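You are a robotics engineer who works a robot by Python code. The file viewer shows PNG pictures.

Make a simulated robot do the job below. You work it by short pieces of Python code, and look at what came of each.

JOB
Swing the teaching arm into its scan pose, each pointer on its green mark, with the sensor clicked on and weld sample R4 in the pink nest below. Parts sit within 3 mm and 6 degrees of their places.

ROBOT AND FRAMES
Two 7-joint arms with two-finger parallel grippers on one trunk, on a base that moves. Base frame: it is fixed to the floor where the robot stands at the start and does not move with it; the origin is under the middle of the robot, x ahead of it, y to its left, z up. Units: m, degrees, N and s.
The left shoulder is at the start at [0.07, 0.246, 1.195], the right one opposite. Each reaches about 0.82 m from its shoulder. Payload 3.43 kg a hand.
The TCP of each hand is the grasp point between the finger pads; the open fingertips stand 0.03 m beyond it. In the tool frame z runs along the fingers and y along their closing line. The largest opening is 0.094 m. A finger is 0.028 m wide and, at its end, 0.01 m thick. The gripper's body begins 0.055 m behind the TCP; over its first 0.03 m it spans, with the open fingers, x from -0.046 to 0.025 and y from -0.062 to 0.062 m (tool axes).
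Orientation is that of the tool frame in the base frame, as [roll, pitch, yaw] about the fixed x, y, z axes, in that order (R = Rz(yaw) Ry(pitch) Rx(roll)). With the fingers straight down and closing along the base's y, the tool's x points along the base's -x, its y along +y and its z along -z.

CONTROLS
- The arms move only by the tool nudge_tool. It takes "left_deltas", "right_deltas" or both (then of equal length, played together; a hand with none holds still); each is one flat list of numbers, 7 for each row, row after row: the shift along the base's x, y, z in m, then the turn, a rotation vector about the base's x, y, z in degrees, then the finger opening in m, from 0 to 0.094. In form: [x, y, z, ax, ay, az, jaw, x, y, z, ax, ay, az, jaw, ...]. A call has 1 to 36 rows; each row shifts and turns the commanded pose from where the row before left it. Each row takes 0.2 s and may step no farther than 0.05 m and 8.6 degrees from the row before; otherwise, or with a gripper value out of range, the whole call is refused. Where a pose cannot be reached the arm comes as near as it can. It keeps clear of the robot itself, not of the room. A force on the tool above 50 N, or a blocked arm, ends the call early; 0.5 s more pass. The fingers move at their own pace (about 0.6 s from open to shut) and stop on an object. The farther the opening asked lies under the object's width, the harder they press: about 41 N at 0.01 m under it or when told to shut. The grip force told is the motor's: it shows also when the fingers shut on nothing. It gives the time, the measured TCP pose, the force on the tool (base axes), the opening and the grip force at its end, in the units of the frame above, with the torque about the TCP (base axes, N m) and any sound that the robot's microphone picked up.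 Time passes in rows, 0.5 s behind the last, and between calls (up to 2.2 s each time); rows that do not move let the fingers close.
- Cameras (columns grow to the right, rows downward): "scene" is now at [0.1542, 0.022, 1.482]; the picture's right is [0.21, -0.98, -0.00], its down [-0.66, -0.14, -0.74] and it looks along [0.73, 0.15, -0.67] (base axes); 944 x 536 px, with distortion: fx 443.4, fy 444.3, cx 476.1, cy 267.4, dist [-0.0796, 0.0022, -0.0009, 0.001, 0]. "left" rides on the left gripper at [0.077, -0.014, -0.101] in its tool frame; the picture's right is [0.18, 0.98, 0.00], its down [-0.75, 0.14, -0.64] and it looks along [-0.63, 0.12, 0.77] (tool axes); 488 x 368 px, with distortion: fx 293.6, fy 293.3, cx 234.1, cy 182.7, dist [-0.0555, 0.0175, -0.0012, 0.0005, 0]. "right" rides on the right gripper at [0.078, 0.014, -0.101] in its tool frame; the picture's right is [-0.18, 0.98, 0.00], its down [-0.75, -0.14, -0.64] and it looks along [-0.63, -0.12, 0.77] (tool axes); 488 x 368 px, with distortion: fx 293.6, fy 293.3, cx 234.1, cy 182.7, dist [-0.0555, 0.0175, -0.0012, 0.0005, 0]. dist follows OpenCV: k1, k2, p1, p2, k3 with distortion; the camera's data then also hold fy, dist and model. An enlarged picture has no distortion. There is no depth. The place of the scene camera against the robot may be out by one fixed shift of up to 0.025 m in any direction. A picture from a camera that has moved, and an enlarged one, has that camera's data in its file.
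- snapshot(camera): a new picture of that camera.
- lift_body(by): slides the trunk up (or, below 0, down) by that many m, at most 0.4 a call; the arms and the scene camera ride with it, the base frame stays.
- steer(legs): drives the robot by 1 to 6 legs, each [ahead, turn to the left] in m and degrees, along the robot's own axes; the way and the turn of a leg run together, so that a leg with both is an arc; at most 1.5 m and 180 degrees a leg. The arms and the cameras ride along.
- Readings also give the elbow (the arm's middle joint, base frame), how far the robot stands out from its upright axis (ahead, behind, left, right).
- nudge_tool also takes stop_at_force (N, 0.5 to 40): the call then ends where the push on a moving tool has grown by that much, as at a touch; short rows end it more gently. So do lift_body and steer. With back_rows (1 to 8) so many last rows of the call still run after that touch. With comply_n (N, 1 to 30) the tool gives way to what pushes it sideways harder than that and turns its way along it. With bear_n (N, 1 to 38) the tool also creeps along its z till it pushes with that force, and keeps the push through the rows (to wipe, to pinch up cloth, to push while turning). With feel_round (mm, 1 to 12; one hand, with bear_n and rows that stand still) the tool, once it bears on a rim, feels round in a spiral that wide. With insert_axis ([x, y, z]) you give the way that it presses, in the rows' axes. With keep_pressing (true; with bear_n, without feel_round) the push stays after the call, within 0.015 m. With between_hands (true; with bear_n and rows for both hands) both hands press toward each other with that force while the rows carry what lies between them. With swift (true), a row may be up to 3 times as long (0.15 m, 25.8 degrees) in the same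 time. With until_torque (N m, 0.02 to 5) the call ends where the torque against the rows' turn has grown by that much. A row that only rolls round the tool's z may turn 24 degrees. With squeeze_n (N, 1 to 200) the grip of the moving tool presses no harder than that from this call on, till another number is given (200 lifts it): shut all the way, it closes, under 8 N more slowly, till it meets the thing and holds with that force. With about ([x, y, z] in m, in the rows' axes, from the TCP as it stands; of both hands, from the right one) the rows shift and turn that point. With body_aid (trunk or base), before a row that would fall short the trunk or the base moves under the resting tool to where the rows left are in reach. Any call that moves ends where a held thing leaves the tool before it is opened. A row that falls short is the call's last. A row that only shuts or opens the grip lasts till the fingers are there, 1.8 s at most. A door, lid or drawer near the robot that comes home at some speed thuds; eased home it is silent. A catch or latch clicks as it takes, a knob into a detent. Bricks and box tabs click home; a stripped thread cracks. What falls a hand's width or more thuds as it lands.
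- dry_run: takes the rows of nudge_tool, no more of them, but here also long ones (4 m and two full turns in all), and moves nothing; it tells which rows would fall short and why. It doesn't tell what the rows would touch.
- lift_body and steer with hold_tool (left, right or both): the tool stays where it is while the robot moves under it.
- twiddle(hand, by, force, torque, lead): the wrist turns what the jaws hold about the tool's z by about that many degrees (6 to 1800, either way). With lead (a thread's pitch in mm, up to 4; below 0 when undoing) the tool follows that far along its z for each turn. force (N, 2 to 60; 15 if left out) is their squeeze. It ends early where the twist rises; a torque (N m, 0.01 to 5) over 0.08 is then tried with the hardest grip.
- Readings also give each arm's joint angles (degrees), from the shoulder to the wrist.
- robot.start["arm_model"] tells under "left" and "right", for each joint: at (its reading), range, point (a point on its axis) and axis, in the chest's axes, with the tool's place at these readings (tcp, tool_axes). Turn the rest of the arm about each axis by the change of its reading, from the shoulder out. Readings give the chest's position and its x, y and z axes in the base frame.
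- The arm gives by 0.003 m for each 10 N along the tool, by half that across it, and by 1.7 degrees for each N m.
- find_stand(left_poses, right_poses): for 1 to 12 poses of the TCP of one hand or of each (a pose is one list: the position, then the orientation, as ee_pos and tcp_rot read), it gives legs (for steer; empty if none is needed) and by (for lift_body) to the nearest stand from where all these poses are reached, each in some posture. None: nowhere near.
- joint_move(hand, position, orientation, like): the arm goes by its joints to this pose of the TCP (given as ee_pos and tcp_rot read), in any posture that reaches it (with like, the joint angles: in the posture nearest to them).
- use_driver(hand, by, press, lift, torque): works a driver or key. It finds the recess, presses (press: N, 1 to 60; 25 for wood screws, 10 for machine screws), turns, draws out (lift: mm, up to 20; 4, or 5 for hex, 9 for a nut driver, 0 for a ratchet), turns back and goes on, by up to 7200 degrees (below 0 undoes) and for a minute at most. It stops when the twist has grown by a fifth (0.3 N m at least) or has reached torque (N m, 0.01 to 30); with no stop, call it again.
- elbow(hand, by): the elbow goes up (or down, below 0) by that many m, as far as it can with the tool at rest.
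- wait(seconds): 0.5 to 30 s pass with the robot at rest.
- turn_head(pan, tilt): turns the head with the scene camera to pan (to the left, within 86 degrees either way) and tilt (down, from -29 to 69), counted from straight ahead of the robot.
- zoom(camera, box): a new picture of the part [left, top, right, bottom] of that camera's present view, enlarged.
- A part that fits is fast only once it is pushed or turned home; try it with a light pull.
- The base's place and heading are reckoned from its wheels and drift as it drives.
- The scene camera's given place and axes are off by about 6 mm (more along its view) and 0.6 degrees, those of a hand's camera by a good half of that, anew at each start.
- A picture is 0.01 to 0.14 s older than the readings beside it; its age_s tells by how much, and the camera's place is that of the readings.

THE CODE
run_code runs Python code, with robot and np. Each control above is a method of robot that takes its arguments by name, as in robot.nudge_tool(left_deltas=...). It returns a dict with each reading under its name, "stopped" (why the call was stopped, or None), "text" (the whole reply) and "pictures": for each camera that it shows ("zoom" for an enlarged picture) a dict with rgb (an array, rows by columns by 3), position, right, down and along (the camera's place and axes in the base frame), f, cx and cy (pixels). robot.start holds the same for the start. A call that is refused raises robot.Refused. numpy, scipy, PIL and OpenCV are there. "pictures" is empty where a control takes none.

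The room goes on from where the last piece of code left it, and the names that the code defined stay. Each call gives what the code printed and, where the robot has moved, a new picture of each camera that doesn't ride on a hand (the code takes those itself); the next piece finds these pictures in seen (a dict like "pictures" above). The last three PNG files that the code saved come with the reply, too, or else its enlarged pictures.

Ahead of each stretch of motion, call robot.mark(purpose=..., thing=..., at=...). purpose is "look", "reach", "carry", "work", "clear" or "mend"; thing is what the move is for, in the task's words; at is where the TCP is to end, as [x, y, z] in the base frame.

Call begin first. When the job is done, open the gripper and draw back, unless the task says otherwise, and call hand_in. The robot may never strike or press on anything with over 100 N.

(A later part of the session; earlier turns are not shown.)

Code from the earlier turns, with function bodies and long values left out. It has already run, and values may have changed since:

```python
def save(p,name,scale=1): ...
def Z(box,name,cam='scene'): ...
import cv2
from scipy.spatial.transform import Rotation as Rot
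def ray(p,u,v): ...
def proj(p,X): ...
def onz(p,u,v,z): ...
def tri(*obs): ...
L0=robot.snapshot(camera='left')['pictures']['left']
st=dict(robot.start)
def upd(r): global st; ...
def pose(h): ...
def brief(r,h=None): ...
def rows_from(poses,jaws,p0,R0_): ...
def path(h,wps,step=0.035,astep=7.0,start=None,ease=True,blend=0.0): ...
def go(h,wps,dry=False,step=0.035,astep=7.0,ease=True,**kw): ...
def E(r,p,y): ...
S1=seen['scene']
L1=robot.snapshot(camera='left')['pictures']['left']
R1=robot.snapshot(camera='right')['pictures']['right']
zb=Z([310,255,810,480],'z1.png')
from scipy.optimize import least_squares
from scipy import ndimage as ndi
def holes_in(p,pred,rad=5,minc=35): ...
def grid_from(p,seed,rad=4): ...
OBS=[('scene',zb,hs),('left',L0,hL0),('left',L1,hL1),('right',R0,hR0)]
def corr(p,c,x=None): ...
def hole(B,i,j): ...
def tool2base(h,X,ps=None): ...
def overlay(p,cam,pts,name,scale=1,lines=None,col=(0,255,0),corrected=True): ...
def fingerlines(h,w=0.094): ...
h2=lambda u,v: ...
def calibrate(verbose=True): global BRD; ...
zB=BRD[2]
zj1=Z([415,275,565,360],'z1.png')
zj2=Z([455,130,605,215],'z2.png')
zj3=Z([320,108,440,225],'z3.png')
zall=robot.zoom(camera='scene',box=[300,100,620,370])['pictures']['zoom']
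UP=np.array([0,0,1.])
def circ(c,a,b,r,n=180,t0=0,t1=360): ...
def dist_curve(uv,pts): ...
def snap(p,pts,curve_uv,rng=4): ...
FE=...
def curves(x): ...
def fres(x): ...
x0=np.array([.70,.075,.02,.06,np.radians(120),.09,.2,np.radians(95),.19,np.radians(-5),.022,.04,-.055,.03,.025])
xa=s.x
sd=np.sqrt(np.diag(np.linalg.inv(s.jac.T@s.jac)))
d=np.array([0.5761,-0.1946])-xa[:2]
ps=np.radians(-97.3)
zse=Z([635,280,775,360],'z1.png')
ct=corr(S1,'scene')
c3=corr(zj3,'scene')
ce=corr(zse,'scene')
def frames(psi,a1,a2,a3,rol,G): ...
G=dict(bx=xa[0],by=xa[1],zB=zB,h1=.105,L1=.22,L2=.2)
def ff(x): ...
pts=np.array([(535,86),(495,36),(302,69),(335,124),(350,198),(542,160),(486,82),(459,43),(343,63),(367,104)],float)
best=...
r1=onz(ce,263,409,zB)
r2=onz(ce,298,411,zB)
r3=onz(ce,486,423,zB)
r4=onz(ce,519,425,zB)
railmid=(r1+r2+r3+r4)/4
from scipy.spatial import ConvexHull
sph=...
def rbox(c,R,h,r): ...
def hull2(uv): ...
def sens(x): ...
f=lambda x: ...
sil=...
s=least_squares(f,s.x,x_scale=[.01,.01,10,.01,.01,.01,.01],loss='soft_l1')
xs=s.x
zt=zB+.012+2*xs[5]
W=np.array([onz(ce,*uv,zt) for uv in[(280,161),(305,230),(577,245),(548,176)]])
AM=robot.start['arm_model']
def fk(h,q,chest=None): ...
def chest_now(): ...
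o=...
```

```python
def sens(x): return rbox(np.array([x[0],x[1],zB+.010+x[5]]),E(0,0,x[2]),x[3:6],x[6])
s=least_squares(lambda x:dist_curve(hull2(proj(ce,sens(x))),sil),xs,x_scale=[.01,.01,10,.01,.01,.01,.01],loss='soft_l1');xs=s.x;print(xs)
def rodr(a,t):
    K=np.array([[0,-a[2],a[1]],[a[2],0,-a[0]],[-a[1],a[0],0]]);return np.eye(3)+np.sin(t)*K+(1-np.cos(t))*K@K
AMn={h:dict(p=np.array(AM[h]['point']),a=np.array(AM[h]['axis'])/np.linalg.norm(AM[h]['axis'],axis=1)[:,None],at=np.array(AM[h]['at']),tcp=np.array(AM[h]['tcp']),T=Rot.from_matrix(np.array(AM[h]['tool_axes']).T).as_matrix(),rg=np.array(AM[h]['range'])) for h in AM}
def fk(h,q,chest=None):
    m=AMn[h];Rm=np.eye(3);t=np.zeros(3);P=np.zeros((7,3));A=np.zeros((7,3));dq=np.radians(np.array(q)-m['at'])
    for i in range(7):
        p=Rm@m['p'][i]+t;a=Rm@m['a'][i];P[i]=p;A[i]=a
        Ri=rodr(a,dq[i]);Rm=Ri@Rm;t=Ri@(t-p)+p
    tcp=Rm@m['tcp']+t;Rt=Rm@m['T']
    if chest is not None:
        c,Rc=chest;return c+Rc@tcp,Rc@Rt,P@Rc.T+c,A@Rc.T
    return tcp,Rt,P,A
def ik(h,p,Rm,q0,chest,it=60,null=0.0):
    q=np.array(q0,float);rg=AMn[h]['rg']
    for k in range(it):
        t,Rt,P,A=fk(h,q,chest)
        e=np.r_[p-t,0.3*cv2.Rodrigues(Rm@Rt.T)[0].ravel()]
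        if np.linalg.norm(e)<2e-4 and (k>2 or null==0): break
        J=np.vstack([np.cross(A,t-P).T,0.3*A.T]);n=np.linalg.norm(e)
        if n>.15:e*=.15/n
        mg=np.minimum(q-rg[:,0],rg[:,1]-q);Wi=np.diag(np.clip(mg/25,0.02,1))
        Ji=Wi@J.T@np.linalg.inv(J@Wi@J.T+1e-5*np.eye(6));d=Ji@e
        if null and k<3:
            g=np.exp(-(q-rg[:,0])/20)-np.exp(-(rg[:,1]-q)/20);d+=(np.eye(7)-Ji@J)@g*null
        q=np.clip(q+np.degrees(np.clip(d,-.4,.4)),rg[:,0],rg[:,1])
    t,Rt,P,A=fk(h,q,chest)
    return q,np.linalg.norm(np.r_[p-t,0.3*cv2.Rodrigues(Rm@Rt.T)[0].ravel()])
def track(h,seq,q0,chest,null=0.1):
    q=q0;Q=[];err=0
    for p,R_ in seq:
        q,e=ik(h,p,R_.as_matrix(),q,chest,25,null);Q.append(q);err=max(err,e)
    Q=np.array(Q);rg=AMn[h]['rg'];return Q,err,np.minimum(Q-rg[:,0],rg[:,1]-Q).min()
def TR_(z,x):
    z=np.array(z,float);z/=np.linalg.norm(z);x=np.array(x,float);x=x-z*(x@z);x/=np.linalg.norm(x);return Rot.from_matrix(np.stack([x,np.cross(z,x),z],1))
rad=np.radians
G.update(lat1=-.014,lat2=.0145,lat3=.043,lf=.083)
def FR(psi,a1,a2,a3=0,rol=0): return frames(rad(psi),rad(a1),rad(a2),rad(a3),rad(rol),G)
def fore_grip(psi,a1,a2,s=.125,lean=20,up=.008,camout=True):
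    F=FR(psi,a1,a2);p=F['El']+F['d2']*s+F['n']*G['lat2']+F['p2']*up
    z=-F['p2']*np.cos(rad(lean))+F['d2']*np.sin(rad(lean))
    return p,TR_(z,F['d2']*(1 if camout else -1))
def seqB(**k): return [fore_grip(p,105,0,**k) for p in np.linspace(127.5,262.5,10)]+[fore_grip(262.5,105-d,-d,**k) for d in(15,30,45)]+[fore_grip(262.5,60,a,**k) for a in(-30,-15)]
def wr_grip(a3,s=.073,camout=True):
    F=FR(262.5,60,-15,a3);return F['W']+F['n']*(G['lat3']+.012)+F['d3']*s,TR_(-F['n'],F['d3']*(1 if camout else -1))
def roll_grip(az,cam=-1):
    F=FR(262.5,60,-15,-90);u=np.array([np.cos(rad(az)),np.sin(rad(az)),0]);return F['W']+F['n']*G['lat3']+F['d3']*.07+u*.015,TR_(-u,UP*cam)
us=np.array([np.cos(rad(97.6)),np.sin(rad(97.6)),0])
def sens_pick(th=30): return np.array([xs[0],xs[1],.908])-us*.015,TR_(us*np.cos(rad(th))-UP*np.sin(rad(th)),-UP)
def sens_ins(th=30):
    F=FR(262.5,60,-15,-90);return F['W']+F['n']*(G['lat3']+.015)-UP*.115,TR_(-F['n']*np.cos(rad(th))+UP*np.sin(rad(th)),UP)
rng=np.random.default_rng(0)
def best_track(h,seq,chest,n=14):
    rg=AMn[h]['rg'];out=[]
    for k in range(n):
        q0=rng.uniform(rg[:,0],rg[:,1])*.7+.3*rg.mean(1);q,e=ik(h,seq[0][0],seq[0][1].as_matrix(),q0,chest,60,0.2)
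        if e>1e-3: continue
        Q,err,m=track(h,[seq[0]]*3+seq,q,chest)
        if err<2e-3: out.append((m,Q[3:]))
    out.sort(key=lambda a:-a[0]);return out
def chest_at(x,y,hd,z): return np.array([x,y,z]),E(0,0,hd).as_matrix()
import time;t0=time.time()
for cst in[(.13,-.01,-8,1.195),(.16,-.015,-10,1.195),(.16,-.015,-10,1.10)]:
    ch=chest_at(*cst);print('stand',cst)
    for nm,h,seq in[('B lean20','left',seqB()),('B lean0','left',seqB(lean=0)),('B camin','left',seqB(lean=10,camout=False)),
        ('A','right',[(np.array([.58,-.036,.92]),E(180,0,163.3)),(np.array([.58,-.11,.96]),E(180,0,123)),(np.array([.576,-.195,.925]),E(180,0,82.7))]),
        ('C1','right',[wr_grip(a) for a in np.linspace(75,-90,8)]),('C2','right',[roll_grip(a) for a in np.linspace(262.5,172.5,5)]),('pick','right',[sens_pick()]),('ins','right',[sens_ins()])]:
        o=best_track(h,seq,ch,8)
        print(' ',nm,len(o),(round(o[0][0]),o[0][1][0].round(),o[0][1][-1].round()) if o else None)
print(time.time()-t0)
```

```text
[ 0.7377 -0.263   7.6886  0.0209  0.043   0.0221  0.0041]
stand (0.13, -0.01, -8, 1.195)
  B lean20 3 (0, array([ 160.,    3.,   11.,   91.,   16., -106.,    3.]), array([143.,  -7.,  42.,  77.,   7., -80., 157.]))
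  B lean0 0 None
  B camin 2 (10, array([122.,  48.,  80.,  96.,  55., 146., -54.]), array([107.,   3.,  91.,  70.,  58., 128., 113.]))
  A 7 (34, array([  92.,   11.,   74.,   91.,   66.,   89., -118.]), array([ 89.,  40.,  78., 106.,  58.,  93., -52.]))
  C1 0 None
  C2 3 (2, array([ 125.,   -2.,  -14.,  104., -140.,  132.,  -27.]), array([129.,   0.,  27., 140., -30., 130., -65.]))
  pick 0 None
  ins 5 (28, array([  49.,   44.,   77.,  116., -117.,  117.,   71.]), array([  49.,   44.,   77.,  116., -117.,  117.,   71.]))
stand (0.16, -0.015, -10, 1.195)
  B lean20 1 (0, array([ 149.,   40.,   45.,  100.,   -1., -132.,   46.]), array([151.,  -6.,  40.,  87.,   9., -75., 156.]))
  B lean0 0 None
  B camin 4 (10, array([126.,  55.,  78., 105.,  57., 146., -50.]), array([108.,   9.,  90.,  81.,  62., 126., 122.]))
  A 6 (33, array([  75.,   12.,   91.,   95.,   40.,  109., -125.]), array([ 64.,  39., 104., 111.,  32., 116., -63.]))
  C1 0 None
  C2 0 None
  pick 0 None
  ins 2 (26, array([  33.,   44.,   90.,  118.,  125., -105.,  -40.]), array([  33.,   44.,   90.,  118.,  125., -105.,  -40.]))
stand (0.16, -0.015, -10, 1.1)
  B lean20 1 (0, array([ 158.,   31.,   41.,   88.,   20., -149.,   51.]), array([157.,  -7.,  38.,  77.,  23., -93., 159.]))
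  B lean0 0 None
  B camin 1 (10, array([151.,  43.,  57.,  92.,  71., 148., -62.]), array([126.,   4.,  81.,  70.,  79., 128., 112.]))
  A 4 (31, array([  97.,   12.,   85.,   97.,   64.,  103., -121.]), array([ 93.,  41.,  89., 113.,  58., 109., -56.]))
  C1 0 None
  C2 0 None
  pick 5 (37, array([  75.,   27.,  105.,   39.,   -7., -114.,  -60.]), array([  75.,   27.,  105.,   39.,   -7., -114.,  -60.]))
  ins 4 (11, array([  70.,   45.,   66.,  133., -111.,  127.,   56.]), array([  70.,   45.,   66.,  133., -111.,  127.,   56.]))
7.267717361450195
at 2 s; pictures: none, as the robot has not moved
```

```python
def seqA(y0=163.3): return [(np.array([.58,-.036,.92]),E(180,0,y0)),(np.array([.58,-.11,.96]),E(180,0,y0-40)),(np.array([.576,-.195,.925]),E(180,0,y0-80.6))]
SEG={'A':seqA(),'Bout20':seqB(),'Bin10':seqB(lean=10,camout=False),'Bin30':seqB(lean=30,camout=False),
 'C1out':[wr_grip(a) for a in np.linspace(75,-90,8)],'C1in':[wr_grip(a,camout=False) for a in np.linspace(75,-90,8)],
 'C2dn':[roll_grip(a) for a in np.linspace(262.5,172.5,5)],'C2up':[roll_grip(a,1) for a in np.linspace(262.5,172.5,5)],'pick':[sens_pick()],'ins':[sens_ins()]}
t0=time.time()
print('stand'.ljust(26),' '.join(k.rjust(7) for k in SEG))
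for cst in[(0,0,0,1.195),(0,0,0,1.26),(.06,0,-5,1.26),(.13,-.01,-8,1.26),(.06,0,-5,1.10),(.13,-.01,-8,1.15),(.13,-.01,-8,1.05),(.13,-.03,-25,1.2),(.13,0.01,8,1.2)]:
    ch=chest_at(*cst);row=[]
    for nm,seq in SEG.items():
        ms=[]
        for h in('left','right'):
            if h=='left' and nm in('pick',): ms.append('-');continue
            o=best_track(h,seq,ch,7);ms.append(str(round(o[0][0])) if o else '-')
        row.append('/'.join(ms).rjust(7))
    print(str(cst).ljust(26),' '.join(row),flush=True)
print(time.time()-t0)
```

```text
stand                            A  Bout20   Bin10   Bin30   C1out    C1in    C2dn    C2up    pick     ins
(0, 0, 0, 1.195)              -/10     -/-     -/-     -/-     -/0    -/10    -/18     -/4     -/-    1/28
(0, 0, 0, 1.26)               -/28     -/-     -/-     -/-     -/-    -/13    -/13     -/2     -/-    -/12
(0.06, 0, -5, 1.26)           -/33     -/-     -/-     9/-     3/4     1/5     -/9     -/6     -/-    5/12
(0.13, -0.01, -8, 1.26)      16/35     -/-    10/-    18/-     7/-     4/-     -/-    -/10     -/-   12/26
(0.06, 0, -5, 1.1)            3/36     -/-     -/-     -/-     3/1     -/1     -/4     -/4     -/-    18/9
(0.13, -0.01, -8, 1.15)      15/16     0/-     9/-    10/-     5/-     4/-     -/-     -/-     -/-   21/16
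(0.13, -0.01, -8, 1.05)       10/9     -/-     2/-     -/-     6/-     5/-     -/-     -/-     -/-    12/8
(0.13, -0.03, -25, 1.2)        8/8     0/-     7/-     5/-    12/2     8/7     -/5    -/11     -/-   34/11
(0.13, 0.01, 8, 1.2)          -/21    -/15    -/21    -/12     -/-     -/-     -/-     -/-    -/40    0/11
43.365596771240234
at 2 s; pictures: none, as the robot has not moved
```

```python
def wr_grip(a3,s=.073,camout=True,cone=0):
    F=FR(262.5,60,-15,a3);return F['W']+F['n']*(G['lat3']+.012)+F['d3']*s,TR_(-F['n']*np.cos(rad(cone))+F['d3']*np.sin(rad(cone)),F['d3']*(1 if camout else -1))
SEG['C1outC']=[wr_grip(a,cone=20) for a in np.linspace(75,-90,8)];SEG['C1inC']=[wr_grip(a,camout=False,cone=20) for a in np.linspace(75,-90,8)]
def table(stands,n=7):
    print('stand'.ljust(26),' '.join(k.rjust(7) for k in SEG))
    for cst in stands:
        ch=chest_at(*cst);row=[]
        for nm,seq in SEG.items():
            ms=[]
            for h in('left','right'):
                if h=='left' and nm in('pick',): ms.append('-');continue
                o=best_track(h,seq,ch,n);ms.append(str(round(o[0][0])) if o else '-')
            row.append('/'.join(ms).rjust(7))
        print(str(cst).ljust(26),' '.join(row),flush=True)
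table([(.13,-.1,0,1.2),(.15,-.15,0,1.2),(.15,-.15,0,1.26),(.15,-.15,-8,1.2),(.18,-.1,-15,1.2),(.18,-.08,-20,1.15),(.13,-.2,8,1.2),(.13,-.06,0,1.26)])
```

```text
stand                            A  Bout20   Bin10   Bin30   C1out    C1in    C2dn    C2up    pick     ins  C1outC   C1inC
(0.13, -0.1, 0, 1.2)         23/19     5/-    18/-    15/-     5/-     9/-     -/1     -/0    -/20   31/31    12/2     6/2
(0.15, -0.15, 0, 1.2)        31/22    11/-    10/-    16/-     8/-     9/-     -/1     -/1    -/53   40/35    15/7     5/7
(0.15, -0.15, 0, 1.26)        33/8     8/-    20/-    22/-    10/-    10/-     -/5    -/10    -/42   38/33    6/12    6/12
(0.15, -0.15, -8, 1.2)       23/10     9/-     9/-    10/-     6/1     9/0     -/7     -/7    -/35   36/21    9/10    9/13
(0.18, -0.1, -15, 1.2)        15/6     -/-     -/-     5/-    13/-     -/-     -/4     -/4    -/30   28/26     7/-     -/6
(0.18, -0.08, -20, 1.15)      10/9     -/-     -/-     -/-    10/-     8/-     -/1     -/1    -/11   24/16    11/5     -/5
(0.13, -0.2, 8, 1.2)          28/9     8/-    10/-    12/-     7/-     9/-     -/2     -/2    -/61   36/12   15/12   10/12
(0.13, -0.06, 0, 1.26)       10/36     0/-     4/-    16/-    10/-     7/-     -/-     -/7     -/-    19/-    17/3     -/3
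at 2 s; pictures: none, as the robot has not moved
```

```python
robot.mark(purpose='look',thing='floor and room beside the bench',at=list(pose('right')[0]))
r=upd(robot.turn_head(pan=-40,tilt=62));print(r['text'])
```

```text
clock: 3.8
left_ee_pos: [0.3181, 0.2872, 1.1392]
left_tcp_rot: [-179.9, 0.1, -180.0]
left_contact_force: [-0.8, -0.3, 0.1]
left_ft_torque: [-0.02, 0.04, 0.0]
left_width: 0.094
left_grasp_force: 0.1
left_joint angles: [168.5, 82.9, 39.2, 137.5, 69.3, 128.9, -172.8]
left_elbow: [0.1053, 0.5328, 1.2413]
right_ee_pos: [0.3685, -0.2828, 1.1134]
right_tcp_rot: [179.9, 0.1, -179.9]
right_contact_force: [-0.1, 0.5, -0.9]
right_ft_torque: [-0.02, 0.01, 0.01]
right_width: 0.094
right_grasp_force: 0.0
right_joint angles: [169.7, 67.3, 26.1, 130.0, -30.7, -104.6, 79.2]
right_elbow: [0.1199, -0.5116, 1.3076]
trunk travel left (down, up): [-0.775, 0.065]
robot x, y, heading: [-0.0, 0.0009, 0.1]
stands out: [0.422, 0.272, 0.602, 0.586]
chest position: [-0.0001, -0.0008, 1.1933]
chest axes: [[1.0, 0.0, -0.0001], [0.0, 1.0, 0.0], [0.0001, 0.0, 1.0]]
head pan, tilt: [-39.9, 61.9]
at 4 s; pictures: scene
```

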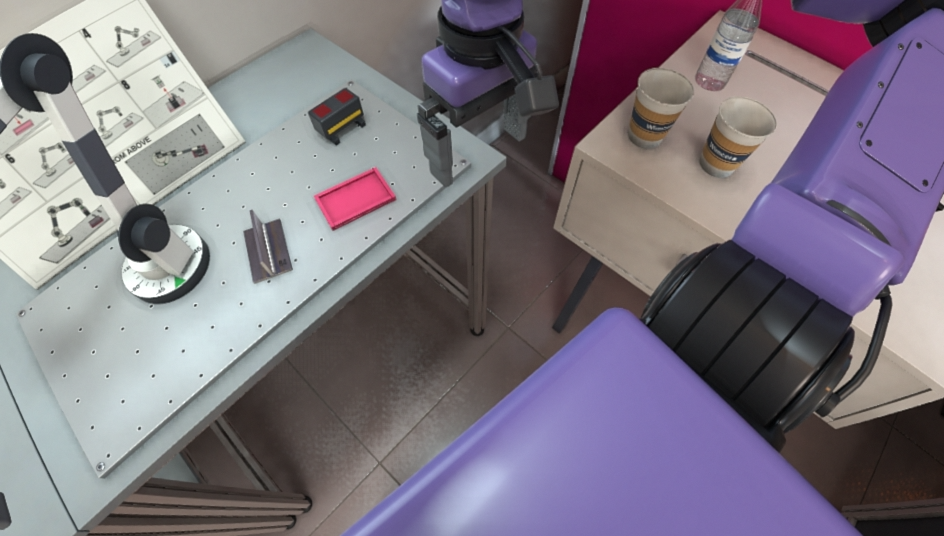

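```python
S2=seen['scene'];c2=corr(S2,'scene');cr=corr(R1,'right')
a,e=tri((c2,575,148),(cr,37,125));print('top corner',a,e)
print('bottom corner',tri((c2,553,230),(cr,103,62)))
zt=a[2]
for nm,uv in[('back corner',(722,12)),('edge',(740,240)),('cup1',(647,140)),('cup2',(718,168)),('bottle',(712,82)),('rear',(944,372))]: print(nm,onz(c2,*uv,zt))
for nm,uv in[('cab leg',(556,328)),('table leg R',(478,332)),('table leg L',(305,505)),('panel',(553,178))]: print(nm,onz(c2,*uv,0))
print('table FR',tri((c2,506,156),(ct,837,482),(cr,136,146)),onz(c2,506,156,.857))
for uv in[(101,466),(464,164)]: print(onz(c2,*uv,zB))
print(onz(ct,333,423,zB))
```

```text
top corner [ 0.4446 -0.5909  0.8247] [0.003, 0.003]
bottom corner (array([ 0.4473, -0.5969,  0.5293]), [0.0019, 0.0019])
back corner [ 0.5358 -1.238   0.8247]
edge [ 0.1145 -0.6587  0.8247]
cup1 [ 0.3688 -0.7142  0.8247]
cup2 [ 0.2356 -0.7665  0.8247]
bottle [ 0.3901 -0.9726  0.8247]
rear [-0.2561 -0.7235  0.8247]
cab leg [ 0.3493 -0.6271  0.    ]
table leg R [ 0.5123 -0.4084  0.    ]
table leg L [0.4182 0.3409 0.    ]
panel [ 0.837  -1.0928  0.    ]
table FR (array([ 0.4764, -0.4328,  0.8816]), [0.0017, 0.0012, 0.001]) [ 0.4907 -0.4491  0.857 ]
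[0.4287 0.3021 0.8701]
[ 0.5145 -0.3721  0.8701]
[0.4326 0.2929 0.8701]
at 4 s; pictures: none, as the robot has not moved
```

```python
def show(h,seq,ch,n=30):
    o=best_track(h,seq,ch,n);seen_=set()
    for m,Q in o:
        key=(np.sign(Q[0][5]),round(Q[0][6]/180),round(Q[0][4]/180))
        if key in seen_: continue
        seen_.add(key);print('    ',round(m),Q[0].round(),Q[-1].round(),'elb',fk(h,Q[0],ch)[2][3].round(2),fk(h,Q[-1],ch)[2][3].round(2))
for cst in[(.14,-.15,0,1.25),(.12,-.17,5,1.25)]:
    ch=chest_at(*cst);print(cst)
    for h,nms in[('left',['A','Bin10','Bin30','C1out','C1in','C1outC','C1inC']),('right',['A','C1out','C1in','C1outC','C1inC','C2dn','C2up','pick','ins'])]:
        for nm in nms: print(' ',h,nm);show(h,SEG[nm],ch,20)
```

```text
85.   74.   46.   98. -115.] [ 65.  28.  95. 102.  33. 107. -43.] elb [ 0.49 -0.35  1.17] [ 0.45 -0.51  1.14]
     7 [ 96. -10.  58.  74. -53. -72. 115.] [125.  -7.  28. 102. -31. -36. 165.] elb [ 0.49 -0.32  1.27] [ 0.46 -0.35  1.39]
     1 [  50.   -6.  112.   74.  -93. -123.  128.] [123.  -4.  30. 102. -36. -38. 169.] elb [ 0.44 -0.34  1.08] [ 0.46 -0.36  1.39]
  right C1out
  right C1in
  right C1outC
     12 [  30.   24.  107.  131.  144. -112.  -62.] [-13.   1. 132. 130. 143. -82.  68.] elb [ 0.35 -0.49  1.02] [ 0.16 -0.38  0.96]
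  right C1inC
     12 [  51.   27.   92.  131. -113.  137. -144.] [ 42.  27.  96. 130. -76. 135.  32.] elb [ 0.42 -0.5   1.08] [ 0.39 -0.5   1.05]
     2 [141. -21.  43. 132. -17. 158. -67.] [ 97.  14.  57. 130. -32. 139.  77.] elb [ 0.39 -0.27  1.44] [ 0.5  -0.44  1.27]
  right C2dn
     10 [  98.   53.   45.  113. -146.   49.   11.] [  29.   27.   98.  124.  -98.  117. -139.] elb [ 0.4  -0.61  1.25] [ 0.34 -0.5   1.01]
     7 [ 24.  55. 130. 113. 139.  42.  71.] [-14.   8. 130. 124. 115. -68.  86.] elb [ 0.3  -0.62  1.09] [ 0.16 -0.41  0.96]
     5 [ 29.  57. 125. 113. -14. -41. -92.] [ -17.    6.  131.  124. -103.   64. -130.] elb [ 0.31 -0.63  1.1 ] [ 0.15 -0.4   0.97]
  right C2up
     10 [ 97.  53.  46. 113.  58. -49.  37.] [  22.   26.  103.  124.  153. -110.  -67.] elb [ 0.4  -0.62  1.25] [ 0.32 -0.5   1.  ]
     7 [  24.   55.  130.  113.  139.   42. -109.] [-14.   8. 130. 124. 115. -69. -93.] elb [ 0.3  -0.62  1.09] [ 0.16 -0.42  0.96]
     5 [ 120.   -3.   -2.  113. -117.  112.  151.] [110. -12.  40. 124. -38. 159.  88.] elb [ 0.47 -0.38  1.37] [ 0.48 -0.32  1.32]
     5 [ 120.   -2.   -1.  113.  135. -111.   44.] [  24.   26.  101.  124.  156. -113.  -64.] elb [ 0.47 -0.39  1.37] [ 0.33 -0.5   1.  ]
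  right pick
     39 [ 62.  26. 101.  41. 112.  88.  50.] [ 62.  26. 101.  41. 112.  88.  50.] elb [ 0.45 -0.5   1.13] [ 0.45 -0.5   1.13]
     39 [ 62.  26. 100.  41. -16. -87. -79.] [ 62.  26. 100.  41. -16. -87. -79.] elb [ 0.45 -0.5   1.13] [ 0.45 -0.5   1.13]
     39 [ 80.  21.  49.  41.  32. -82. -96.] [ 80.  21.  49.  41.  32. -82. -96.] elb [ 0.48 -0.48  1.18] [ 0.48 -0.48  1.18]
     17 [  85.   -5.  -26.   41. -127.  105.   12.] [  85.   -5.  -26.   41. -127.  105.   12.] elb [ 0.5  -0.38  1.2 ] [ 0.5  -0.38  1.2 ]
     12 [ 54.  23. 124.  41.  88.  95.  51.] [ 54.  23. 124.  41.  88.  95.  51.] elb [ 0.44 -0.48  1.1 ] [ 0.44 -0.48  1.1 ]
     10 [  53.  -13. -128.   40. -123. -136.  -64.] [  53.  -13. -128.   40. -123. -136.  -64.] elb [ 0.45 -0.35  1.09] [ 0.45 -0.35  1.09]
  right ins
     38 [  23.   24.   95.   98.  123. -113.  -41.] [  23.   24.   95.   98.  123. -113.  -41.] elb [ 0.32 -0.48  1.  ] [ 0.32 -0.48  1.  ]
     14 [  43.   22.   75.   98. -131.  139.   50.] [  43.   22.   75.   98. -131.  139.   50.] elb [ 0.39 -0.48  1.04] [ 0.39 -0.48  1.04]
(0.12, -0.17, 5, 1.25)
  left A
     28 [ 95.  29.  62.  99. -69. -75.  69.] [ 84.   5.  74.  82. -68. -87.   1.] elb [0.42 0.22 1.26] [0.46 0.1  1.21]
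     9 [ 36.  22. 132.  99.  -9. 135. 159.] [ 55.   4. 107.  82.  13. 120. 107.] elb [0.34 0.18 1.04] [0.41 0.1  1.09]
  left Bin10
     20 [129.  42.  56.  85.  73. 120. -65.] [109.  13.  80.  84.  71. 110. 111.] elb [0.34 0.27 1.38] [0.44 0.14 1.34]
     9 [ 121.   46.   68.   85.  -27. -128. -156.] [128.   6.  57.  84. -24. -90. -15.] elb [0.35 0.29 1.35] [0.41 0.11 1.42]
     7 [150.  16.  14.  85. 124.  91. -70.] [130.   4.  54.  84. 107.  88. 111.] elb [0.33 0.17 1.48] [0.4  0.1  1.42]
  left Bin30
     15 [125.  30.  54.  76.  55. 143. -81.] [100.  24.  89.  90.  78.  98. 113.] elb [0.38 0.23 1.39] [0.43 0.2  1.3 ]
     13 [141.   8.  16.  76. 106. 111. -76.] [133.  12.  49.  90. 130.  69. 105.] elb [0.37 0.13 1.46] [0.39 0.14 1.43]
     8 [ 127.   29.   49.   76.  -14. -138. -153.] [138.   6.  41.  90.  -1. -66. -46.] elb [0.38 0.22 1.4 ] [0.38 0.11 1.45]
  left C1out
     19 [ 34.   6. 111. 125. -72.  98.  11.] [  51.   19.   82.  115.  -75.  106. -122.] elb [0.34 0.1  1.01] [0.38 0.17 1.07]
     6 [ 126.   -3.   60.  125. -116. -118.  -21.] [ 110.  -16.   41.  115. -119. -128. -166.] elb [0.41 0.06 1.41] [0.44 0.01 1.32]
  left C1in
     14 [ 11.  -5. 121. 125. 148. -76.  46.] [ 28.  18. 101. 115. 150. -86. -76.] elb [0.24 0.04 0.97] [0.3  0.16 1.  ]
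  left C1outC
     22 [ 30.  14. 108. 122. -84.  73.  36.] [  72.   16.   76.  121.  -41.  113. -119.] elb [0.32 0.14 1.01] [0.43 0.16 1.16]
  left C1inC
     3 [ 37.  16. 103. 122. 143. -81.  82.] [  -3.   -3.  128.  121.  155.  -73. -124.] elb [0.34 0.15 1.03] [0.17 0.05 0.96]
  right A
     14 [  94.   -7.   60.   71.   85.   74. -106.] [101.  22.  56. 101.  76.  69. -23.] elb [ 0.49 -0.32  1.26] [ 0.49 -0.47  1.29]
     7 [ 99. -10.  53.  71. -47. -68. 111.] [124.  -5.  26. 101. -30. -36. 165.] elb [ 0.48 -0.31  1.28] [ 0.46 -0.35  1.39]
  right C1out
     1 [ 10.   9. 127. 138. 147. -98. -91.] [-12.   6. 133. 121. 116. -71.  88.] elb [ 0.28 -0.43  0.97] [ 0.17 -0.42  0.96]
  right C1in
     1 [ 132.    8.   52.  138.  -85. -143. -146.] [ 112.  -13.   37.  121.  -81. -149.   42.] elb [ 0.44 -0.41  1.43] [ 0.47 -0.3   1.33]
     1 [  46.   27.  106.  138.  -95.  140. -154.] [ 40.  28.  91. 121. -98. 131.  39.] elb [ 0.42 -0.5   1.07] [ 0.39 -0.5   1.04]
     1 [133.   7.  52. 138. -16. 142. -77.] [110. -10.  38. 121. -33. 155.  91.] elb [ 0.44 -0.4   1.43] [ 0.48 -0.32  1.32]
  right C1outC
     12 [  21.   21.  116.  130.  135. -104.  -68.] [-12.  -2. 135. 128. 142. -83.  70.] elb [ 0.33 -0.48  0.99] [ 0.17 -0.38  0.96]
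  right C1inC
     14 [  48.   28.   96.  130. -114.  137. -145.] [ 41.  27. 100. 128. -78. 137.  30.] elb [ 0.42 -0.5   1.07] [ 0.4  -0.5   1.05]
     4 [140. -19.  41. 130. -13. 156. -66.] [ 98.  15.  57. 128. -30. 139.  78.] elb [ 0.39 -0.28  1.44] [ 0.5  -0.44  1.27]
  right C2dn
     7 [ 120.   -1.   -3.  113. -115.  112.  -29.] [110.  -9.  39. 122. -35. 157. -91.] elb [ 0.47 -0.38  1.37] [ 0.48 -0.32  1.32]
     5 [ 25.  59. 129. 113. 147.  38.  66.] [-10.   9. 131. 122. 119. -75.  89.] elb [ 0.32 -0.64  1.1 ] [ 0.18 -0.43  0.96]
     0 [  81.   62.   65.  113.   43.  -40. -136.] [ -14.    5.  133.  122. -104.   69. -131.] elb [ 0.39 -0.64  1.21] [ 0.16 -0.42  0.96]
  right C2up
     10 [ 83.  62.  62. 113.  45. -41.  42.] [  9.  21. 117. 122. 140. -98. -77.] elb [ 0.39 -0.64  1.22] [ 0.27 -0.48  0.98]
     7 [ 120.   -3.   -4.  113. -115.  114.  150.] [110.  -9.  39. 122. -35. 157.  89.] elb [ 0.47 -0.37  1.37] [ 0.48 -0.32  1.32]
     5 [  25.   59.  129.  113.  147.   38. -114.] [-10.   9. 130. 122. 119. -75. -91.] elb [ 0.32 -0.64  1.1 ] [ 0.18 -0.43  0.96]
     4 [119.  21.   9. 113. 111. -86.  32.] [  22.   25.  106.  122.  156. -113.  -65.] elb [ 0.47 -0.49  1.36] [ 0.33 -0.5   1.  ]
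  right pick
     40 [ 62.  30. 100.  42. -15. -85. -79.] [ 62.  30. 100.  42. -15. -85. -79.] elb [ 0.46 -0.51  1.13] [ 0.46 -0.51  1.13]
     40 [ 82.  24.  43.  42.  38. -81. -98.] [ 82.  24.  43.  42.  38. -81. -98.] elb [ 0.49 -0.48  1.19] [ 0.49 -0.48  1.19]
     27 [  88.    6.   -6.   42.   96.  -95. -106.] [  88.    6.   -6.   42.   96.  -95. -106.] elb [ 0.5  -0.42  1.21] [ 0.5  -0.42  1.21]
     18 [  85.   -4.  -30.   42. -122.  106.   11.] [  85.   -4.  -30.   42. -122.  106.   11.] elb [ 0.5  -0.38  1.2 ] [ 0.5  -0.38  1.2 ]
     13 [ 71.  29.  76.  42. 140.  81.  46.] [ 71.  29.  76.  42. 140.  81.  46.] elb [ 0.47 -0.5   1.16] [ 0.47 -0.5   1.16]
     12 [  53.  -11. -124.   42. -124. -135.  -64.] [  53.  -11. -124.   42. -124. -135.  -64.] elb [ 0.45 -0.36  1.09] [ 0.45 -0.36  1.09]
     11 [  54.  -12. -121.   42.  -48.  135.   14.] [  54.  -12. -121.   42.  -48.  135.   14.] elb [ 0.45 -0.35  1.09] [ 0.45 -0.35  1.09]
  right ins
     38 [  14.   21.  108.   97.  113. -105.  -45.] [  14.   21.  108.   97.  113. -105.  -45.] elb [ 0.3  -0.48  0.98] [ 0.3  -0.48  0.98]
     34 [  32.   24.   89.   97. -130.  126.   56.] [  32.   24.   89.   97. -130.  126.   56.] elb [ 0.36 -0.49  1.01] [ 0.36 -0.49  1.01]
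at 4 s; pictures: none, as the robot has not moved
```

```python
def interp(a,b,n,via=None):
    rv=(b[1]*a[1].inv()).as_rotvec() if via is None else via
    return [(a[0]+(b[0]-a[0])*t,Rot.from_rotvec(rv*t)*a[1]) for t in np.linspace(0,1,n+1)[1:]]
def fam(h,seq,ch,sgn,n=16):
    o=[x for x in best_track(h,seq,ch,n) if np.sign(x[1][len(seq)//2][5])==sgn]
    return o[0] if o else None
def pr(nm,o): print('   ',nm.ljust(8),(round(o[0]),o[1][0].round().astype(int),o[1][-1].round().astype(int)) if o else None)
for cst in[(.05,-.17,0,1.25),(.10,-.17,0,1.25),(.10,-.17,0,1.15),(.10,-.12,-8,1.25),(.11,-.17,0,1.08)]:
    ch=chest_at(*cst);print(cst)
    for nm in['A','Bin10','Bin30','C1out','C1outC']: pr('L '+nm,fam('left',SEG[nm],ch,1,12))
    pr('L hold',fam('left',SEG['Bin10'][-1:],ch,1,8))
    for nm in['A','C1out','C1outC','C1inC','C2up','pick','ins']: pr('R '+nm,fam('right',SEG[nm],ch,-1,12))
```

```text
(0.05, -0.17, 0, 1.25)
    L A      (11, array([ 42,  23, 133,  87,  -1, 128, 160]), array([ 60,   5, 109,  69,  19, 114, 103]))
    L Bin10  (23, array([120,  41,  64,  69,  63, 127, -74]), array([103,  14,  85,  71,  59, 118,  99]))
    L Bin30  (22, array([128,  18,  30,  57,  81, 128, -85]), array([118,  19,  62,  76, 108,  84, 103]))
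    L C1out  (10, array([103,  15,  69, 119, -33, 114,  59]), array([111, -11,  36, 109, -24, 115, -68]))
    L C1outC (20, array([ 87,  19,  70, 115, -67, 111,  56]), array([119,  -3,  43, 114,   2,  88, -64]))
    L hold   (10, array([ 85,  11, 112,  71,  16, 145,  80]), array([ 85,  11, 112,  71,  16, 145,  80]))
    R A      (3, array([ 74, -20,  87,  35, -72, -95, 101]), array([108,   0,  39,  77, -37, -58, 167]))
    R C1out  (7, array([ 17,   2, 134, 124, 151, -86, -96]), array([  2,   2, 134, 109, 124, -66,  85]))
    R C1outC (9, array([  36,   18,  114,  116,  145, -101,  -62]), array([  3,  -5, 138, 114, 152, -81,  67]))
    R C1inC  (11, array([ 127,   -9,   40,  116,  -90, -149, -136]), array([ 106,    8,   53,  114, -116, -111,  -13]))
    R C2up   (16, array([  40,   43,  122,   92,  137,   49, -109]), array([ 15,  12, 122, 110, 140, -84, -83]))
    R pick   None
    R ins    None
(0.1, -0.17, 0, 1.25)
    L A      None
    L Bin10  (10, array([107,  53,  88,  85,  37, 146, -79]), array([ 94,  19,  98,  85,  42, 131, 101]))
    L Bin30  (23, array([134,  30,  38,  77,  71, 131, -76]), array([112,  29,  74,  91,  94,  87, 114]))
    L C1out  (18, array([ 32,  10, 116, 126, -72,  97,  10]), array([  49,   24,   86,  116,  -76,  105, -122]))
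    L C1outC (21, array([ 87,  18,  69, 123, -75, 123,  46]), array([116,  -2,  47, 122,  -3, 100, -70]))
    L hold   (35, array([ 97,  20,  95,  85,  48, 127, 103]), array([ 97,  20,  95,  85,  48, 127, 103]))
    R A      (6, array([ 87, -14,  67,  57, -57, -82, 110]), array([118,  -6,  31,  91, -30, -45, 165]))
    R C1out  (7, array([ 13,   5, 128, 131, 148, -92, -94]), array([ -9,   1, 133, 116, 115, -64,  84]))
    R C1outC (10, array([  33,   19,  110,  123,  145, -107,  -62]), array([ -6,  -4, 134, 122, 146, -82,  68]))
    R C1inC  None
    R C2up   (5, array([118,   6,   7, 104, 123, -96,  42]), array([  26,   21,  105,  116,  156, -107,  -68]))
    R pick   None
    R ins    (36, array([  28,   18,   96,   91,  125, -110,  -40]), array([  28,   18,   96,   91,  125, -110,  -40]))
(0.1, -0.17, 0, 1.15)
    L A      (9, array([ 50,  32, 131, 105,   1, 147, 160]), array([ 69,  12, 108,  88,  23, 128, 108]))
    L Bin10  (10, array([132,  44,  64,  74,  53, 147, -86]), array([115,  17,  87,  77,  63, 129,  97]))
    L Bin30  (15, array([146,  12,  16,  66,  91, 133, -94]), array([143,  15,  46,  83, 133,  84,  97]))
    L C1out  (17, array([ 90,  18,  96, 127, -42, 127,  25]), array([127,  -4,  48, 126, -17, 119, -76]))
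    L C1outC (16, array([ 35,   9, 121, 128, -70,  77,  16]), array([  93,   22,   80,  128,  -21,  117, -118]))
    L hold   (38, array([125,  15,  73,  77,  82, 117, 101]), array([125,  15,  73,  77,  82, 117, 101]))
    R A      (6, array([104, -13,  64,  64, -39, -85, 110]), array([131,   0,  37,  96, -23, -56, 166]))
    R C1out  (2, array([  97,   26,   92,  133, -108, -152,  -11]), array([  64,   23,   89,  126, -153, -141,  140]))
    R C1outC (8, array([  33,    8,  122,  128,  146, -100,  -85]), array([  1, -15, 134, 128, 152, -94,  56]))
    R C1inC  (15, array([ 147,   -3,   51,  128,  -85, -141, -147]), array([ 128,    8,   57,  128,  -97, -110,  -11]))
    R C2up   None
    R pick   (35, array([ 86,  20,  61,  37,  22, -88, -80]), array([ 86,  20,  61,  37,  22, -88, -80]))
    R ins    (2, array([  71,   16,   63,  108, -161, -161,   -7]), array([  71,   16,   63,  108, -161, -161,   -7]))
(0.1, -0.12, -8, 1.25)
    L A      (7, array([ 29,  28, 140, 105, -11, 138, 164]), array([ 53,  12, 113,  84,  10, 122, 111]))
    L Bin10  (13, array([113,  62,  83,  96,  42, 145, -69]), array([ 96,  24,  95,  89,  47, 128, 110]))
    L Bin30  (14, array([150,  10,   3,  87, 116, 106, -70]), array([138,  18,  40,  95, 133,  64, 111]))
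    L C1out  (21, array([ 51,  14, 104, 123, -76, 121,  11]), array([  61,   20,   77,  114,  -77,  125, -125]))
    L C1outC (23, array([ 68,  21,  84, 121, -85, 119,  33]), array([100,   9,  57, 120, -18, 117, -92]))
    L hold   (15, array([143,   1,  34,  89, 131,  76, 110]), array([143,   1,  34,  89, 131,  76, 110]))
    R A      (5, array([ 81, -14,  75,  58, -64, -88, 107]), array([112,  -1,  40,  87, -41, -53, 167]))
    R C1out  (8, array([  90,   27,   78,  132, -138, -133,  -17]), array([  75,   19,   64,  117, -154, -132,  159]))
    R C1outC (10, array([ 24,  17, 118, 124, 135, -87, -71]), array([ -8,  -5, 137, 122, 149, -72,  57]))
    R C1inC  None
    R C2up   (19, array([  43,   45,  116,   96,  139,   53, -112]), array([  7,  15, 122, 118, 134, -75, -89]))
    R pick   None
    R ins    (37, array([  32,   20,   92,   91,  125, -105,  -38]), array([  32,   20,   92,   91,  125, -105,  -38]))
(0.11, -0.17, 0, 1.08)
    L A      (10, array([ 62,  35, 126, 108,   9, 152, 162]), array([ 80,  13, 106,  91,  33, 131, 111]))
    L Bin10  (17, array([149,  31,  40,  64,  75, 143, -94]), array([132,  12,  73,  70,  82, 127,  92]))
    L Bin30  None
    L C1out  (13, array([ 80,  10, 115, 125, -50, 132,   1]), array([124,  11,  62, 131, -20, 121, -95]))
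    L C1outC (14, array([ 60,  12, 117, 129, -61,  99,  12]), array([ 117,   20,   77,  130,    4,  109, -106]))
    L hold   (27, array([141,   8,  58,  70, 100, 117,  91]), array([141,   8,  58,  70, 100, 117,  91]))
    R A      (7, array([116, -12,  64,  67, -28, -87, 110]), array([141,   1,  39,  98, -13, -63, 164]))
    R C1out  (1, array([  32,  -21,  136,  131,  161, -108, -115]), array([  0, -14, 130, 130, 132, -75,  53]))
    R C1outC (11, array([ 144,   12,   63,  129,  -90, -145,   16]), array([ 136,   14,   65,  129,  -89, -109,  161]))
    R C1inC  (8, array([ 144,   12,   62,  129,  -90, -144, -164]), array([ 135,   14,   65,  129,  -89, -109,  -19]))
    R C2up   None
    R pick   (50, array([ 81,  30,  93,  52,  -8, -89, -62]), array([ 81,  30,  93,  52,  -8, -89, -62]))
    R ins    (26, array([ 29,  21, 108, 118, 126, -97, -73]), array([ 29,  21, 108, 118, 126, -97, -73]))
at 4 s; pictures: none, as the robot has not moved
```

```python
def seqA(flip=0,tilt=0):
    out=[]
    for p,yaw in[((.5807,-.0356,.98),-16.7),((.5807,-.0356,.92),-16.7),((.58,-.06,.96),-30),((.58,-.11,.96),-57),((.576,-.195,.96),-97.3),((.576,-.195,.925),-97.3)]:
        u=np.array([np.cos(rad(yaw)),np.sin(rad(yaw)),0]);out.append((np.array(p),TR_(-UP*np.cos(rad(tilt))+u*np.sin(rad(tilt)),u*(1 if flip else -1))))
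    return out
for cst in[(0,0,0,1.195),(0,0,0,1.25),(.10,-.16,0,1.195),(.10,-.16,0,1.25)]:
    ch=chest_at(*cst);print(cst)
    for h in('left','right'):
        for flip in(0,1):
            for tilt in(0,15):
                q0=st[h+'_joint angles'];t,Rt,_,_=fk(h,q0,ch);sq=seqA(flip,tilt)
                Q,err,m=track(h,interp((t,Rot.from_matrix(Rt)),sq[0],12)+sq,q0,ch)
                rg=AMn[h]['rg'];m=np.minimum(Q[11:]-rg[:,0],rg[:,1]-Q[11:]).min()
                if err<.01: print('  ',h,flip,tilt,round(err,4),round(m),Q[13].round(),Q[-1].round())
```

```text
(0, 0, 0, 1.195)
   right 0 0 0.0001 22 [102.   6.  54.  65. -40. -77.  87.] [116.  21.  33.  81. -33. -63. 148.]
   right 0 15 0.0002 11 [106.   7.  52.  78. -63. -68. 102.] [115.  11.  31.  76. -34. -74. 159.]
   right 1 0 0.0001 35 [ 89.  12.  76.  65. -58. -92. -83.] [100.  34.  62.  81. -54. -83. -17.]
   right 1 15 0.0001 38 [ 91.  15.  73.  78. -76. -85. -72.] [100.  25.  60.  76. -54. -96.  -6.]
(0, 0, 0, 1.25)
   right 0 0 0.0001 23 [ 95.   4.  53.  60. -45. -72.  85.] [109.  19.  34.  77. -37. -58. 147.]
   right 0 15 0.0002 11 [ 99.   5.  50.  74. -68. -63. 102.] [107.  10.  31.  72. -39. -70. 159.]
   right 1 0 0.0 32 [ 84.   9.  74.  60. -62. -86. -87.] [ 94.  32.  62.  77. -59. -77. -19.]
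   right 1 15 0.0 35 [ 87.  12.  69.  74. -81. -78. -74.] [ 93.  23.  60.  72. -60. -90.  -8.]
(0.1, -0.16, 0, 1.195)
   left 1 0 0.0001 31 [ 99.  36.  66. 103.  69.  83.  24.] [ 98.   8.  68.  85.  76.  83. -47.]
   left 1 15 0.0001 28 [101.  42.  63. 114.  56.  71.  40.] [ 96.  17.  69.  91.  85.  68. -48.]
   right 0 0 0.0002 6 [ 99. -12.  62.  65. -45. -80. 109.] [128.  -4.  31.  95. -22. -48. 161.]
   right 0 15 0.0001 5 [101. -13.  62.  73. -62. -79. 124.] [128. -18.  27.  87. -12. -63. 166.]
   right 1 0 0.0001 15 [ 87.  -8.  79.  65. -60. -94. -63.] [101.  20.  64.  95. -58. -80.  11.]
   right 1 15 0.0001 15 [ 89.  -8.  76.  73. -74. -94. -51.] [100.  10.  64.  87. -50. -98.  20.]
(0.1, -0.16, 0, 1.25)
   left 1 0 0.0001 29 [92. 34. 64. 99. 66. 78. 26.] [ 92.   6.  65.  82.  74.  78. -46.]
   left 1 15 0.0001 29 [ 93.  40.  62. 110.  50.  66.  43.] [ 91.  15.  66.  87.  84.  62. -47.]
   right 0 0 0.0001 6 [ 91. -13.  61.  60. -52. -78. 108.] [120.  -7.  29.  92. -27. -42. 161.]
   right 0 15 0.0002 4 [ 92. -14.  61.  69. -71. -78. 124.] [119. -19.  25.  83. -18. -58. 167.]
   right 1 0 0.0 14 [ 81.  -9.  76.  60. -66. -89. -66.] [ 94.  19.  63.  92. -65. -76.  10.]
   right 1 15 0.0001 13 [ 82. -10.  73.  69. -81. -89. -53.] [ 92.   9.  64.  83. -59. -96.  19.]
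at 4 s; pictures: none, as the robot has not moved
```

```python
def dry(h,rows):
    t=robot.dry_run(**{h+'_deltas':rows})['text'];return t
def go(h,wps,step=0.035,astep=7.0,ease=True,check=True,force=False,**kw):
    rows=path(h,wps,step,astep,ease=ease)
    if check:
        t=dry(h,rows)
        if 'short' in t and not force: print('NOT RUN:',t);return None
    r=upd(robot.nudge_tool(**{h+'_deltas':rows},**kw)); brief(r,h); return r
SAMP=np.array([.5807,-.0356]);RA=E(180,0,163.3)
rows=path('right',[([.54,-.085,1.02],E(180,0,166),.055),([*SAMP,.975],RA,.04)])
print(dry('right',rows))
```

```text
every row is in reach
at 4 s; pictures: scene
```

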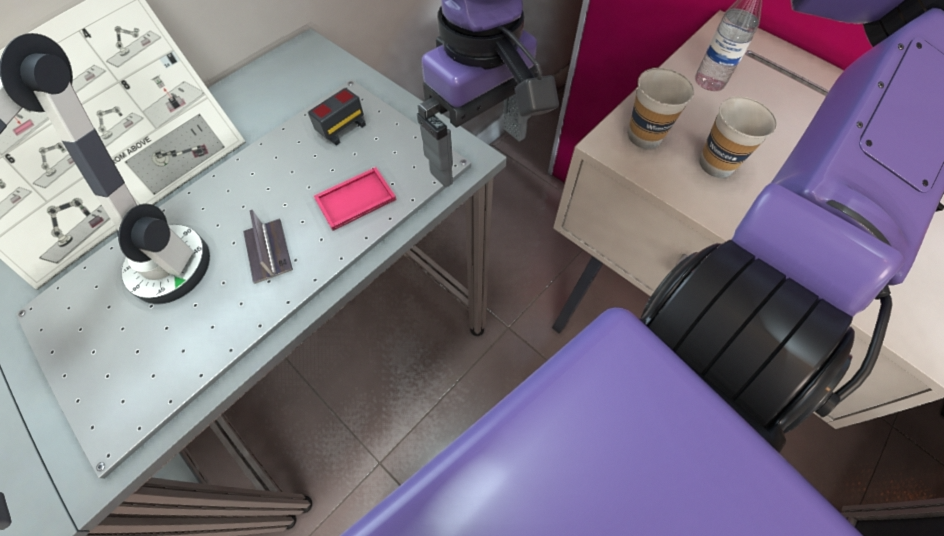

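```python
robot.mark(purpose='reach',thing='weld sample R4',at=[.5807,-.0356,.92])
upd(robot.turn_head(pan=0,tilt=46))
r=go('right',[([.54,-.085,1.02],E(180,0,166),.055),([*SAMP,.975],RA,.04)])
def boxlines(c,R_,h):
    c=np.array(c);h=np.array(h);V=lambda a,b,d:c+R_.apply(h*[a,b,d])
    return [[V(-1,-1,d),V(1,-1,d),V(1,1,d),V(-1,1,d),V(-1,-1,d)] for d in(-1,1)]+[[V(a,b,-1),V(a,b,1)] for a in(-1,1) for b in(-1,1)]
def samplines(xy,yaw,z0): 
    return boxlines([*xy,z0+.0025],E(0,0,yaw),[.05,.03,.0025])+boxlines([*xy,z0+.025],E(0,0,yaw),[.05,.0025,.02])
allholes=lambda:np.array([hole(BRD,i,j) for i in range(14) for j in range(7)])
Ra=robot.snapshot(camera='right')['pictures']['right']
overlay(Ra,'right',allholes(),'z1.png',2,samplines(SAMP,-16.7,zB))
```

```text
stopped: None t 8.3
right pos [0.5801, -0.0367, 0.9743] rot [180.0, -0.2, 163.3] F [0.8, 0.1, -0.3] T [0.0, 0.01, 0.04] w 0.0398 g 0.2 q [110.7, 5.2, 50.1, 67.6, -31.0, -78.9, 86.1] elb [0.3471, -0.2488, 1.2804]
at 8 s; pictures: scene, z1.png
```

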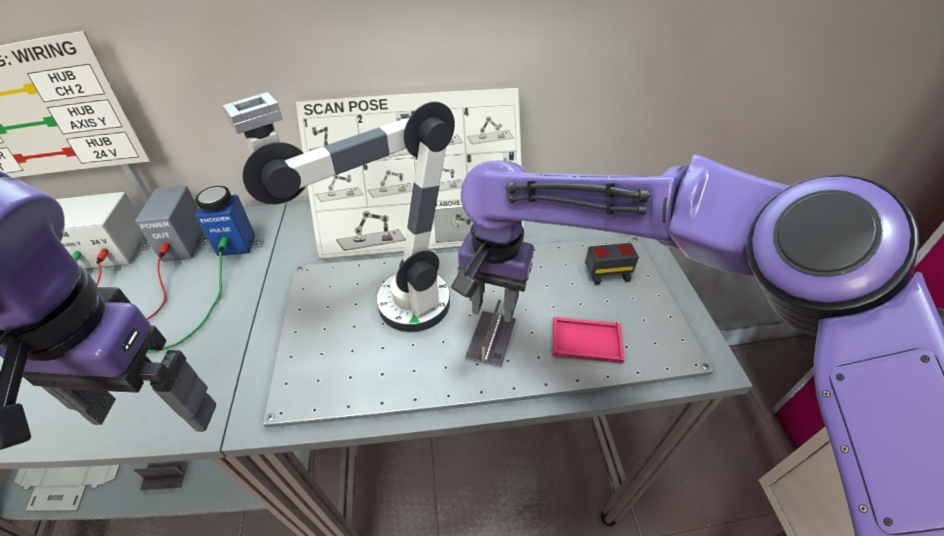

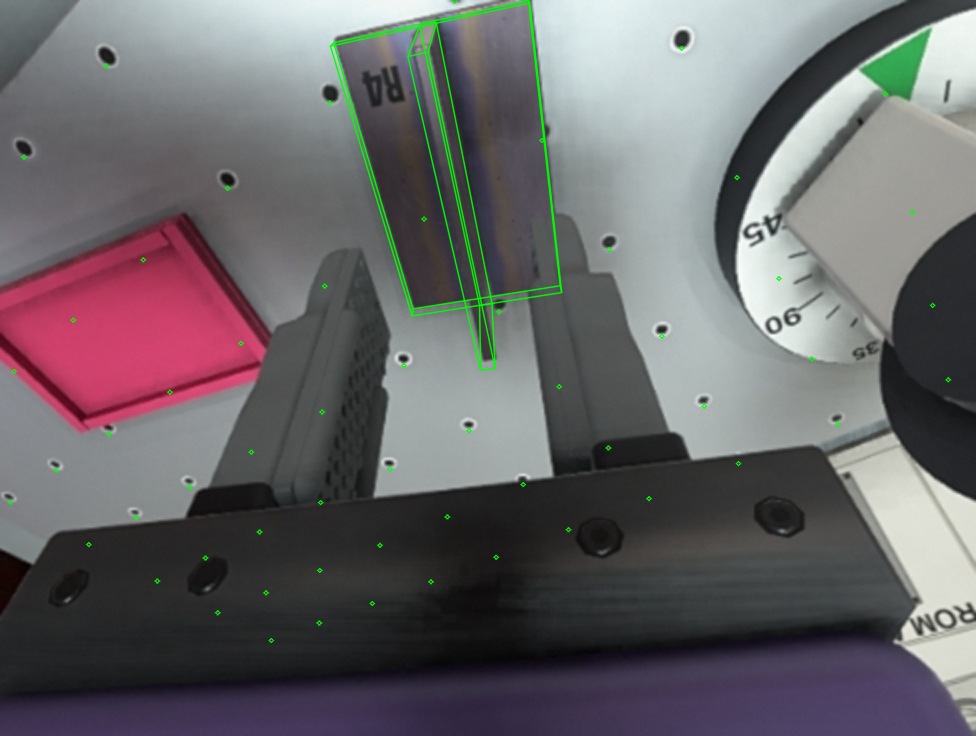

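```python
BRD0=BRD.copy()
def toB(X,B=None):
    B=BRD if B is None else B; return E(0,0,np.degrees(B[3])).inv().apply(np.array(X)-B[:3])
def frB(X,B=None):
    B=BRD if B is None else B; return E(0,0,np.degrees(B[3])).apply(X)+B[:3]
yaw0=np.degrees(BRD0[3])
OB=dict(samp=(toB([.5807,-.0356,zB]),-16.72-yaw0),nest=(toB([.5762,-.1946,zB]),-97.3-yaw0),base=(toB([xa[0],xa[1],zB]),0),sens=(toB([xs[0],xs[1],zB]),xs[2]-yaw0))
print(OB)
def W_(k): return frB(OB[k][0]),OB[k][1]+np.degrees(BRD[3])
def find_holes(p,cam,shift=(0,0),tol=7,rad_=6):
    q=corr(p,cam);keys=[(i,j) for i in range(14) for j in range(7)];X=allholes();uv=proj(q,X)+shift
    dep=(X-q['position'])@q['along'];g=p['rgb'].astype(float).mean(2);gs=ndi.gaussian_filter(g,1.0);out={}
    for k,(u,v),d,x in zip(keys,uv,dep,X):
        if d<.03 or np.linalg.norm(x-q['position'])>1.75*d: continue
        r=p['f']*.003/d;R=int(max(5,r*2.0+2));iu,iv=int(round(u)),int(round(v))
        if min(iu,iv)<R+rad_ or iu>=g.shape[1]-R-rad_ or iv>=g.shape[0]-R-rad_: continue
        w=gs[iv-rad_:iv+rad_+1,iu-rad_:iu+rad_+1];a,b=np.unravel_index(w.argmin(),w.shape);iv+=a-rad_;iu+=b-rad_
        w=g[iv-R:iv+R+1,iu-R:iu+R+1];bd=np.concatenate([w[0],w[-1],w[:,0],w[:,-1]]);bg=np.median(bd)
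        if bd.std()>10 or bg-w.min()<35 or bg<80 or w.max()<bg+4: continue
        m=np.clip(bg-w-.3*(bg-w.min()),0,None);lab,n=ndi.label(m>0)
        if lab[R,R]==0: continue
        cy,cx=ndi.center_of_mass(m*(lab==lab[R,R]));o=(iu-R+cx,iv-R+cy)
        if np.hypot(o[0]-u,o[1]-v)<tol: out[k]=o
    return out
def locate(p,cam,h=None,prior=(.006,.012),**kw):
    """camera pose refined on the board's holes"""
    h=h or find_holes(p,cam,**kw);q=corr(p,cam);X=np.array([hole(BRD,*k) for k in h]);uv=np.array(list(h.values()))
    s=least_squares(lambda x:np.r_[((proj(corr(q,cam,x),X)-uv)/.4).ravel(),x[:3]/prior[0],x[3:]/prior[1]],np.zeros(6),x_scale=.01,loss='soft_l1')
    return corr(q,cam,s.x),s.x,len(h),np.sqrt(np.mean(s.fun[:-6]**2))*.4
hRa=find_holes(Ra,'right',(0,-4));print(len(hRa),locate(Ra,'right',hRa)[1:])
OBS.append(('right',Ra,hRa));s=calibrate();zB=BRD[2]
print(W_('samp'),W_('nest'))
overlay(Ra,'right',allholes(),'z1.png',2,samplines(W_('samp')[0][:2],W_('samp')[1],zB))
```

```text
{'samp': (array([ 0.0955, -0.3301,  0.    ]), np.float64(-24.2954200857047)), 'nest': (array([ 0.0701, -0.4871,  0.    ]), np.float64(-104.8754200857047)), 'base': (array([ 0.1895, -0.2053,  0.    ]), 0), 'sens': (array([ 0.2212, -0.5762,  0.    ]), np.float64(0.1131600753526616))}
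7 (array([-0.0005,  0.0028, -0.    , -0.0009,  0.0024, -0.0013]), 7, np.float64(0.06492851547786198))
board [0.4421 0.2794 0.8693 0.1323 0.05  ] 7.579892275960557 sd [0.0011 0.0005 0.0015 0.0017 0.    ] rms 0.3846163544080158 extra [ 0.0131 -0.0131  0.0299  0.0468  0.023  -0.0618  0.039   0.0214]
scene [ 0.0084  0.0069 -0.007 ] [ 0.8118  0.0113 -0.2067]
left [-0.0007  0.0005 -0.0055] [ 0.1136 -0.0716 -0.0374]
right [ 0.0031 -0.0039  0.0054] [ 0.0928 -0.0069 -0.1247]
(array([ 0.5803, -0.0352,  0.8693]), np.float64(-16.71552780974414)) (array([ 0.5758, -0.1942,  0.8693]), np.float64(-97.29552780974414))
at 8 s; pictures: z1.png
```

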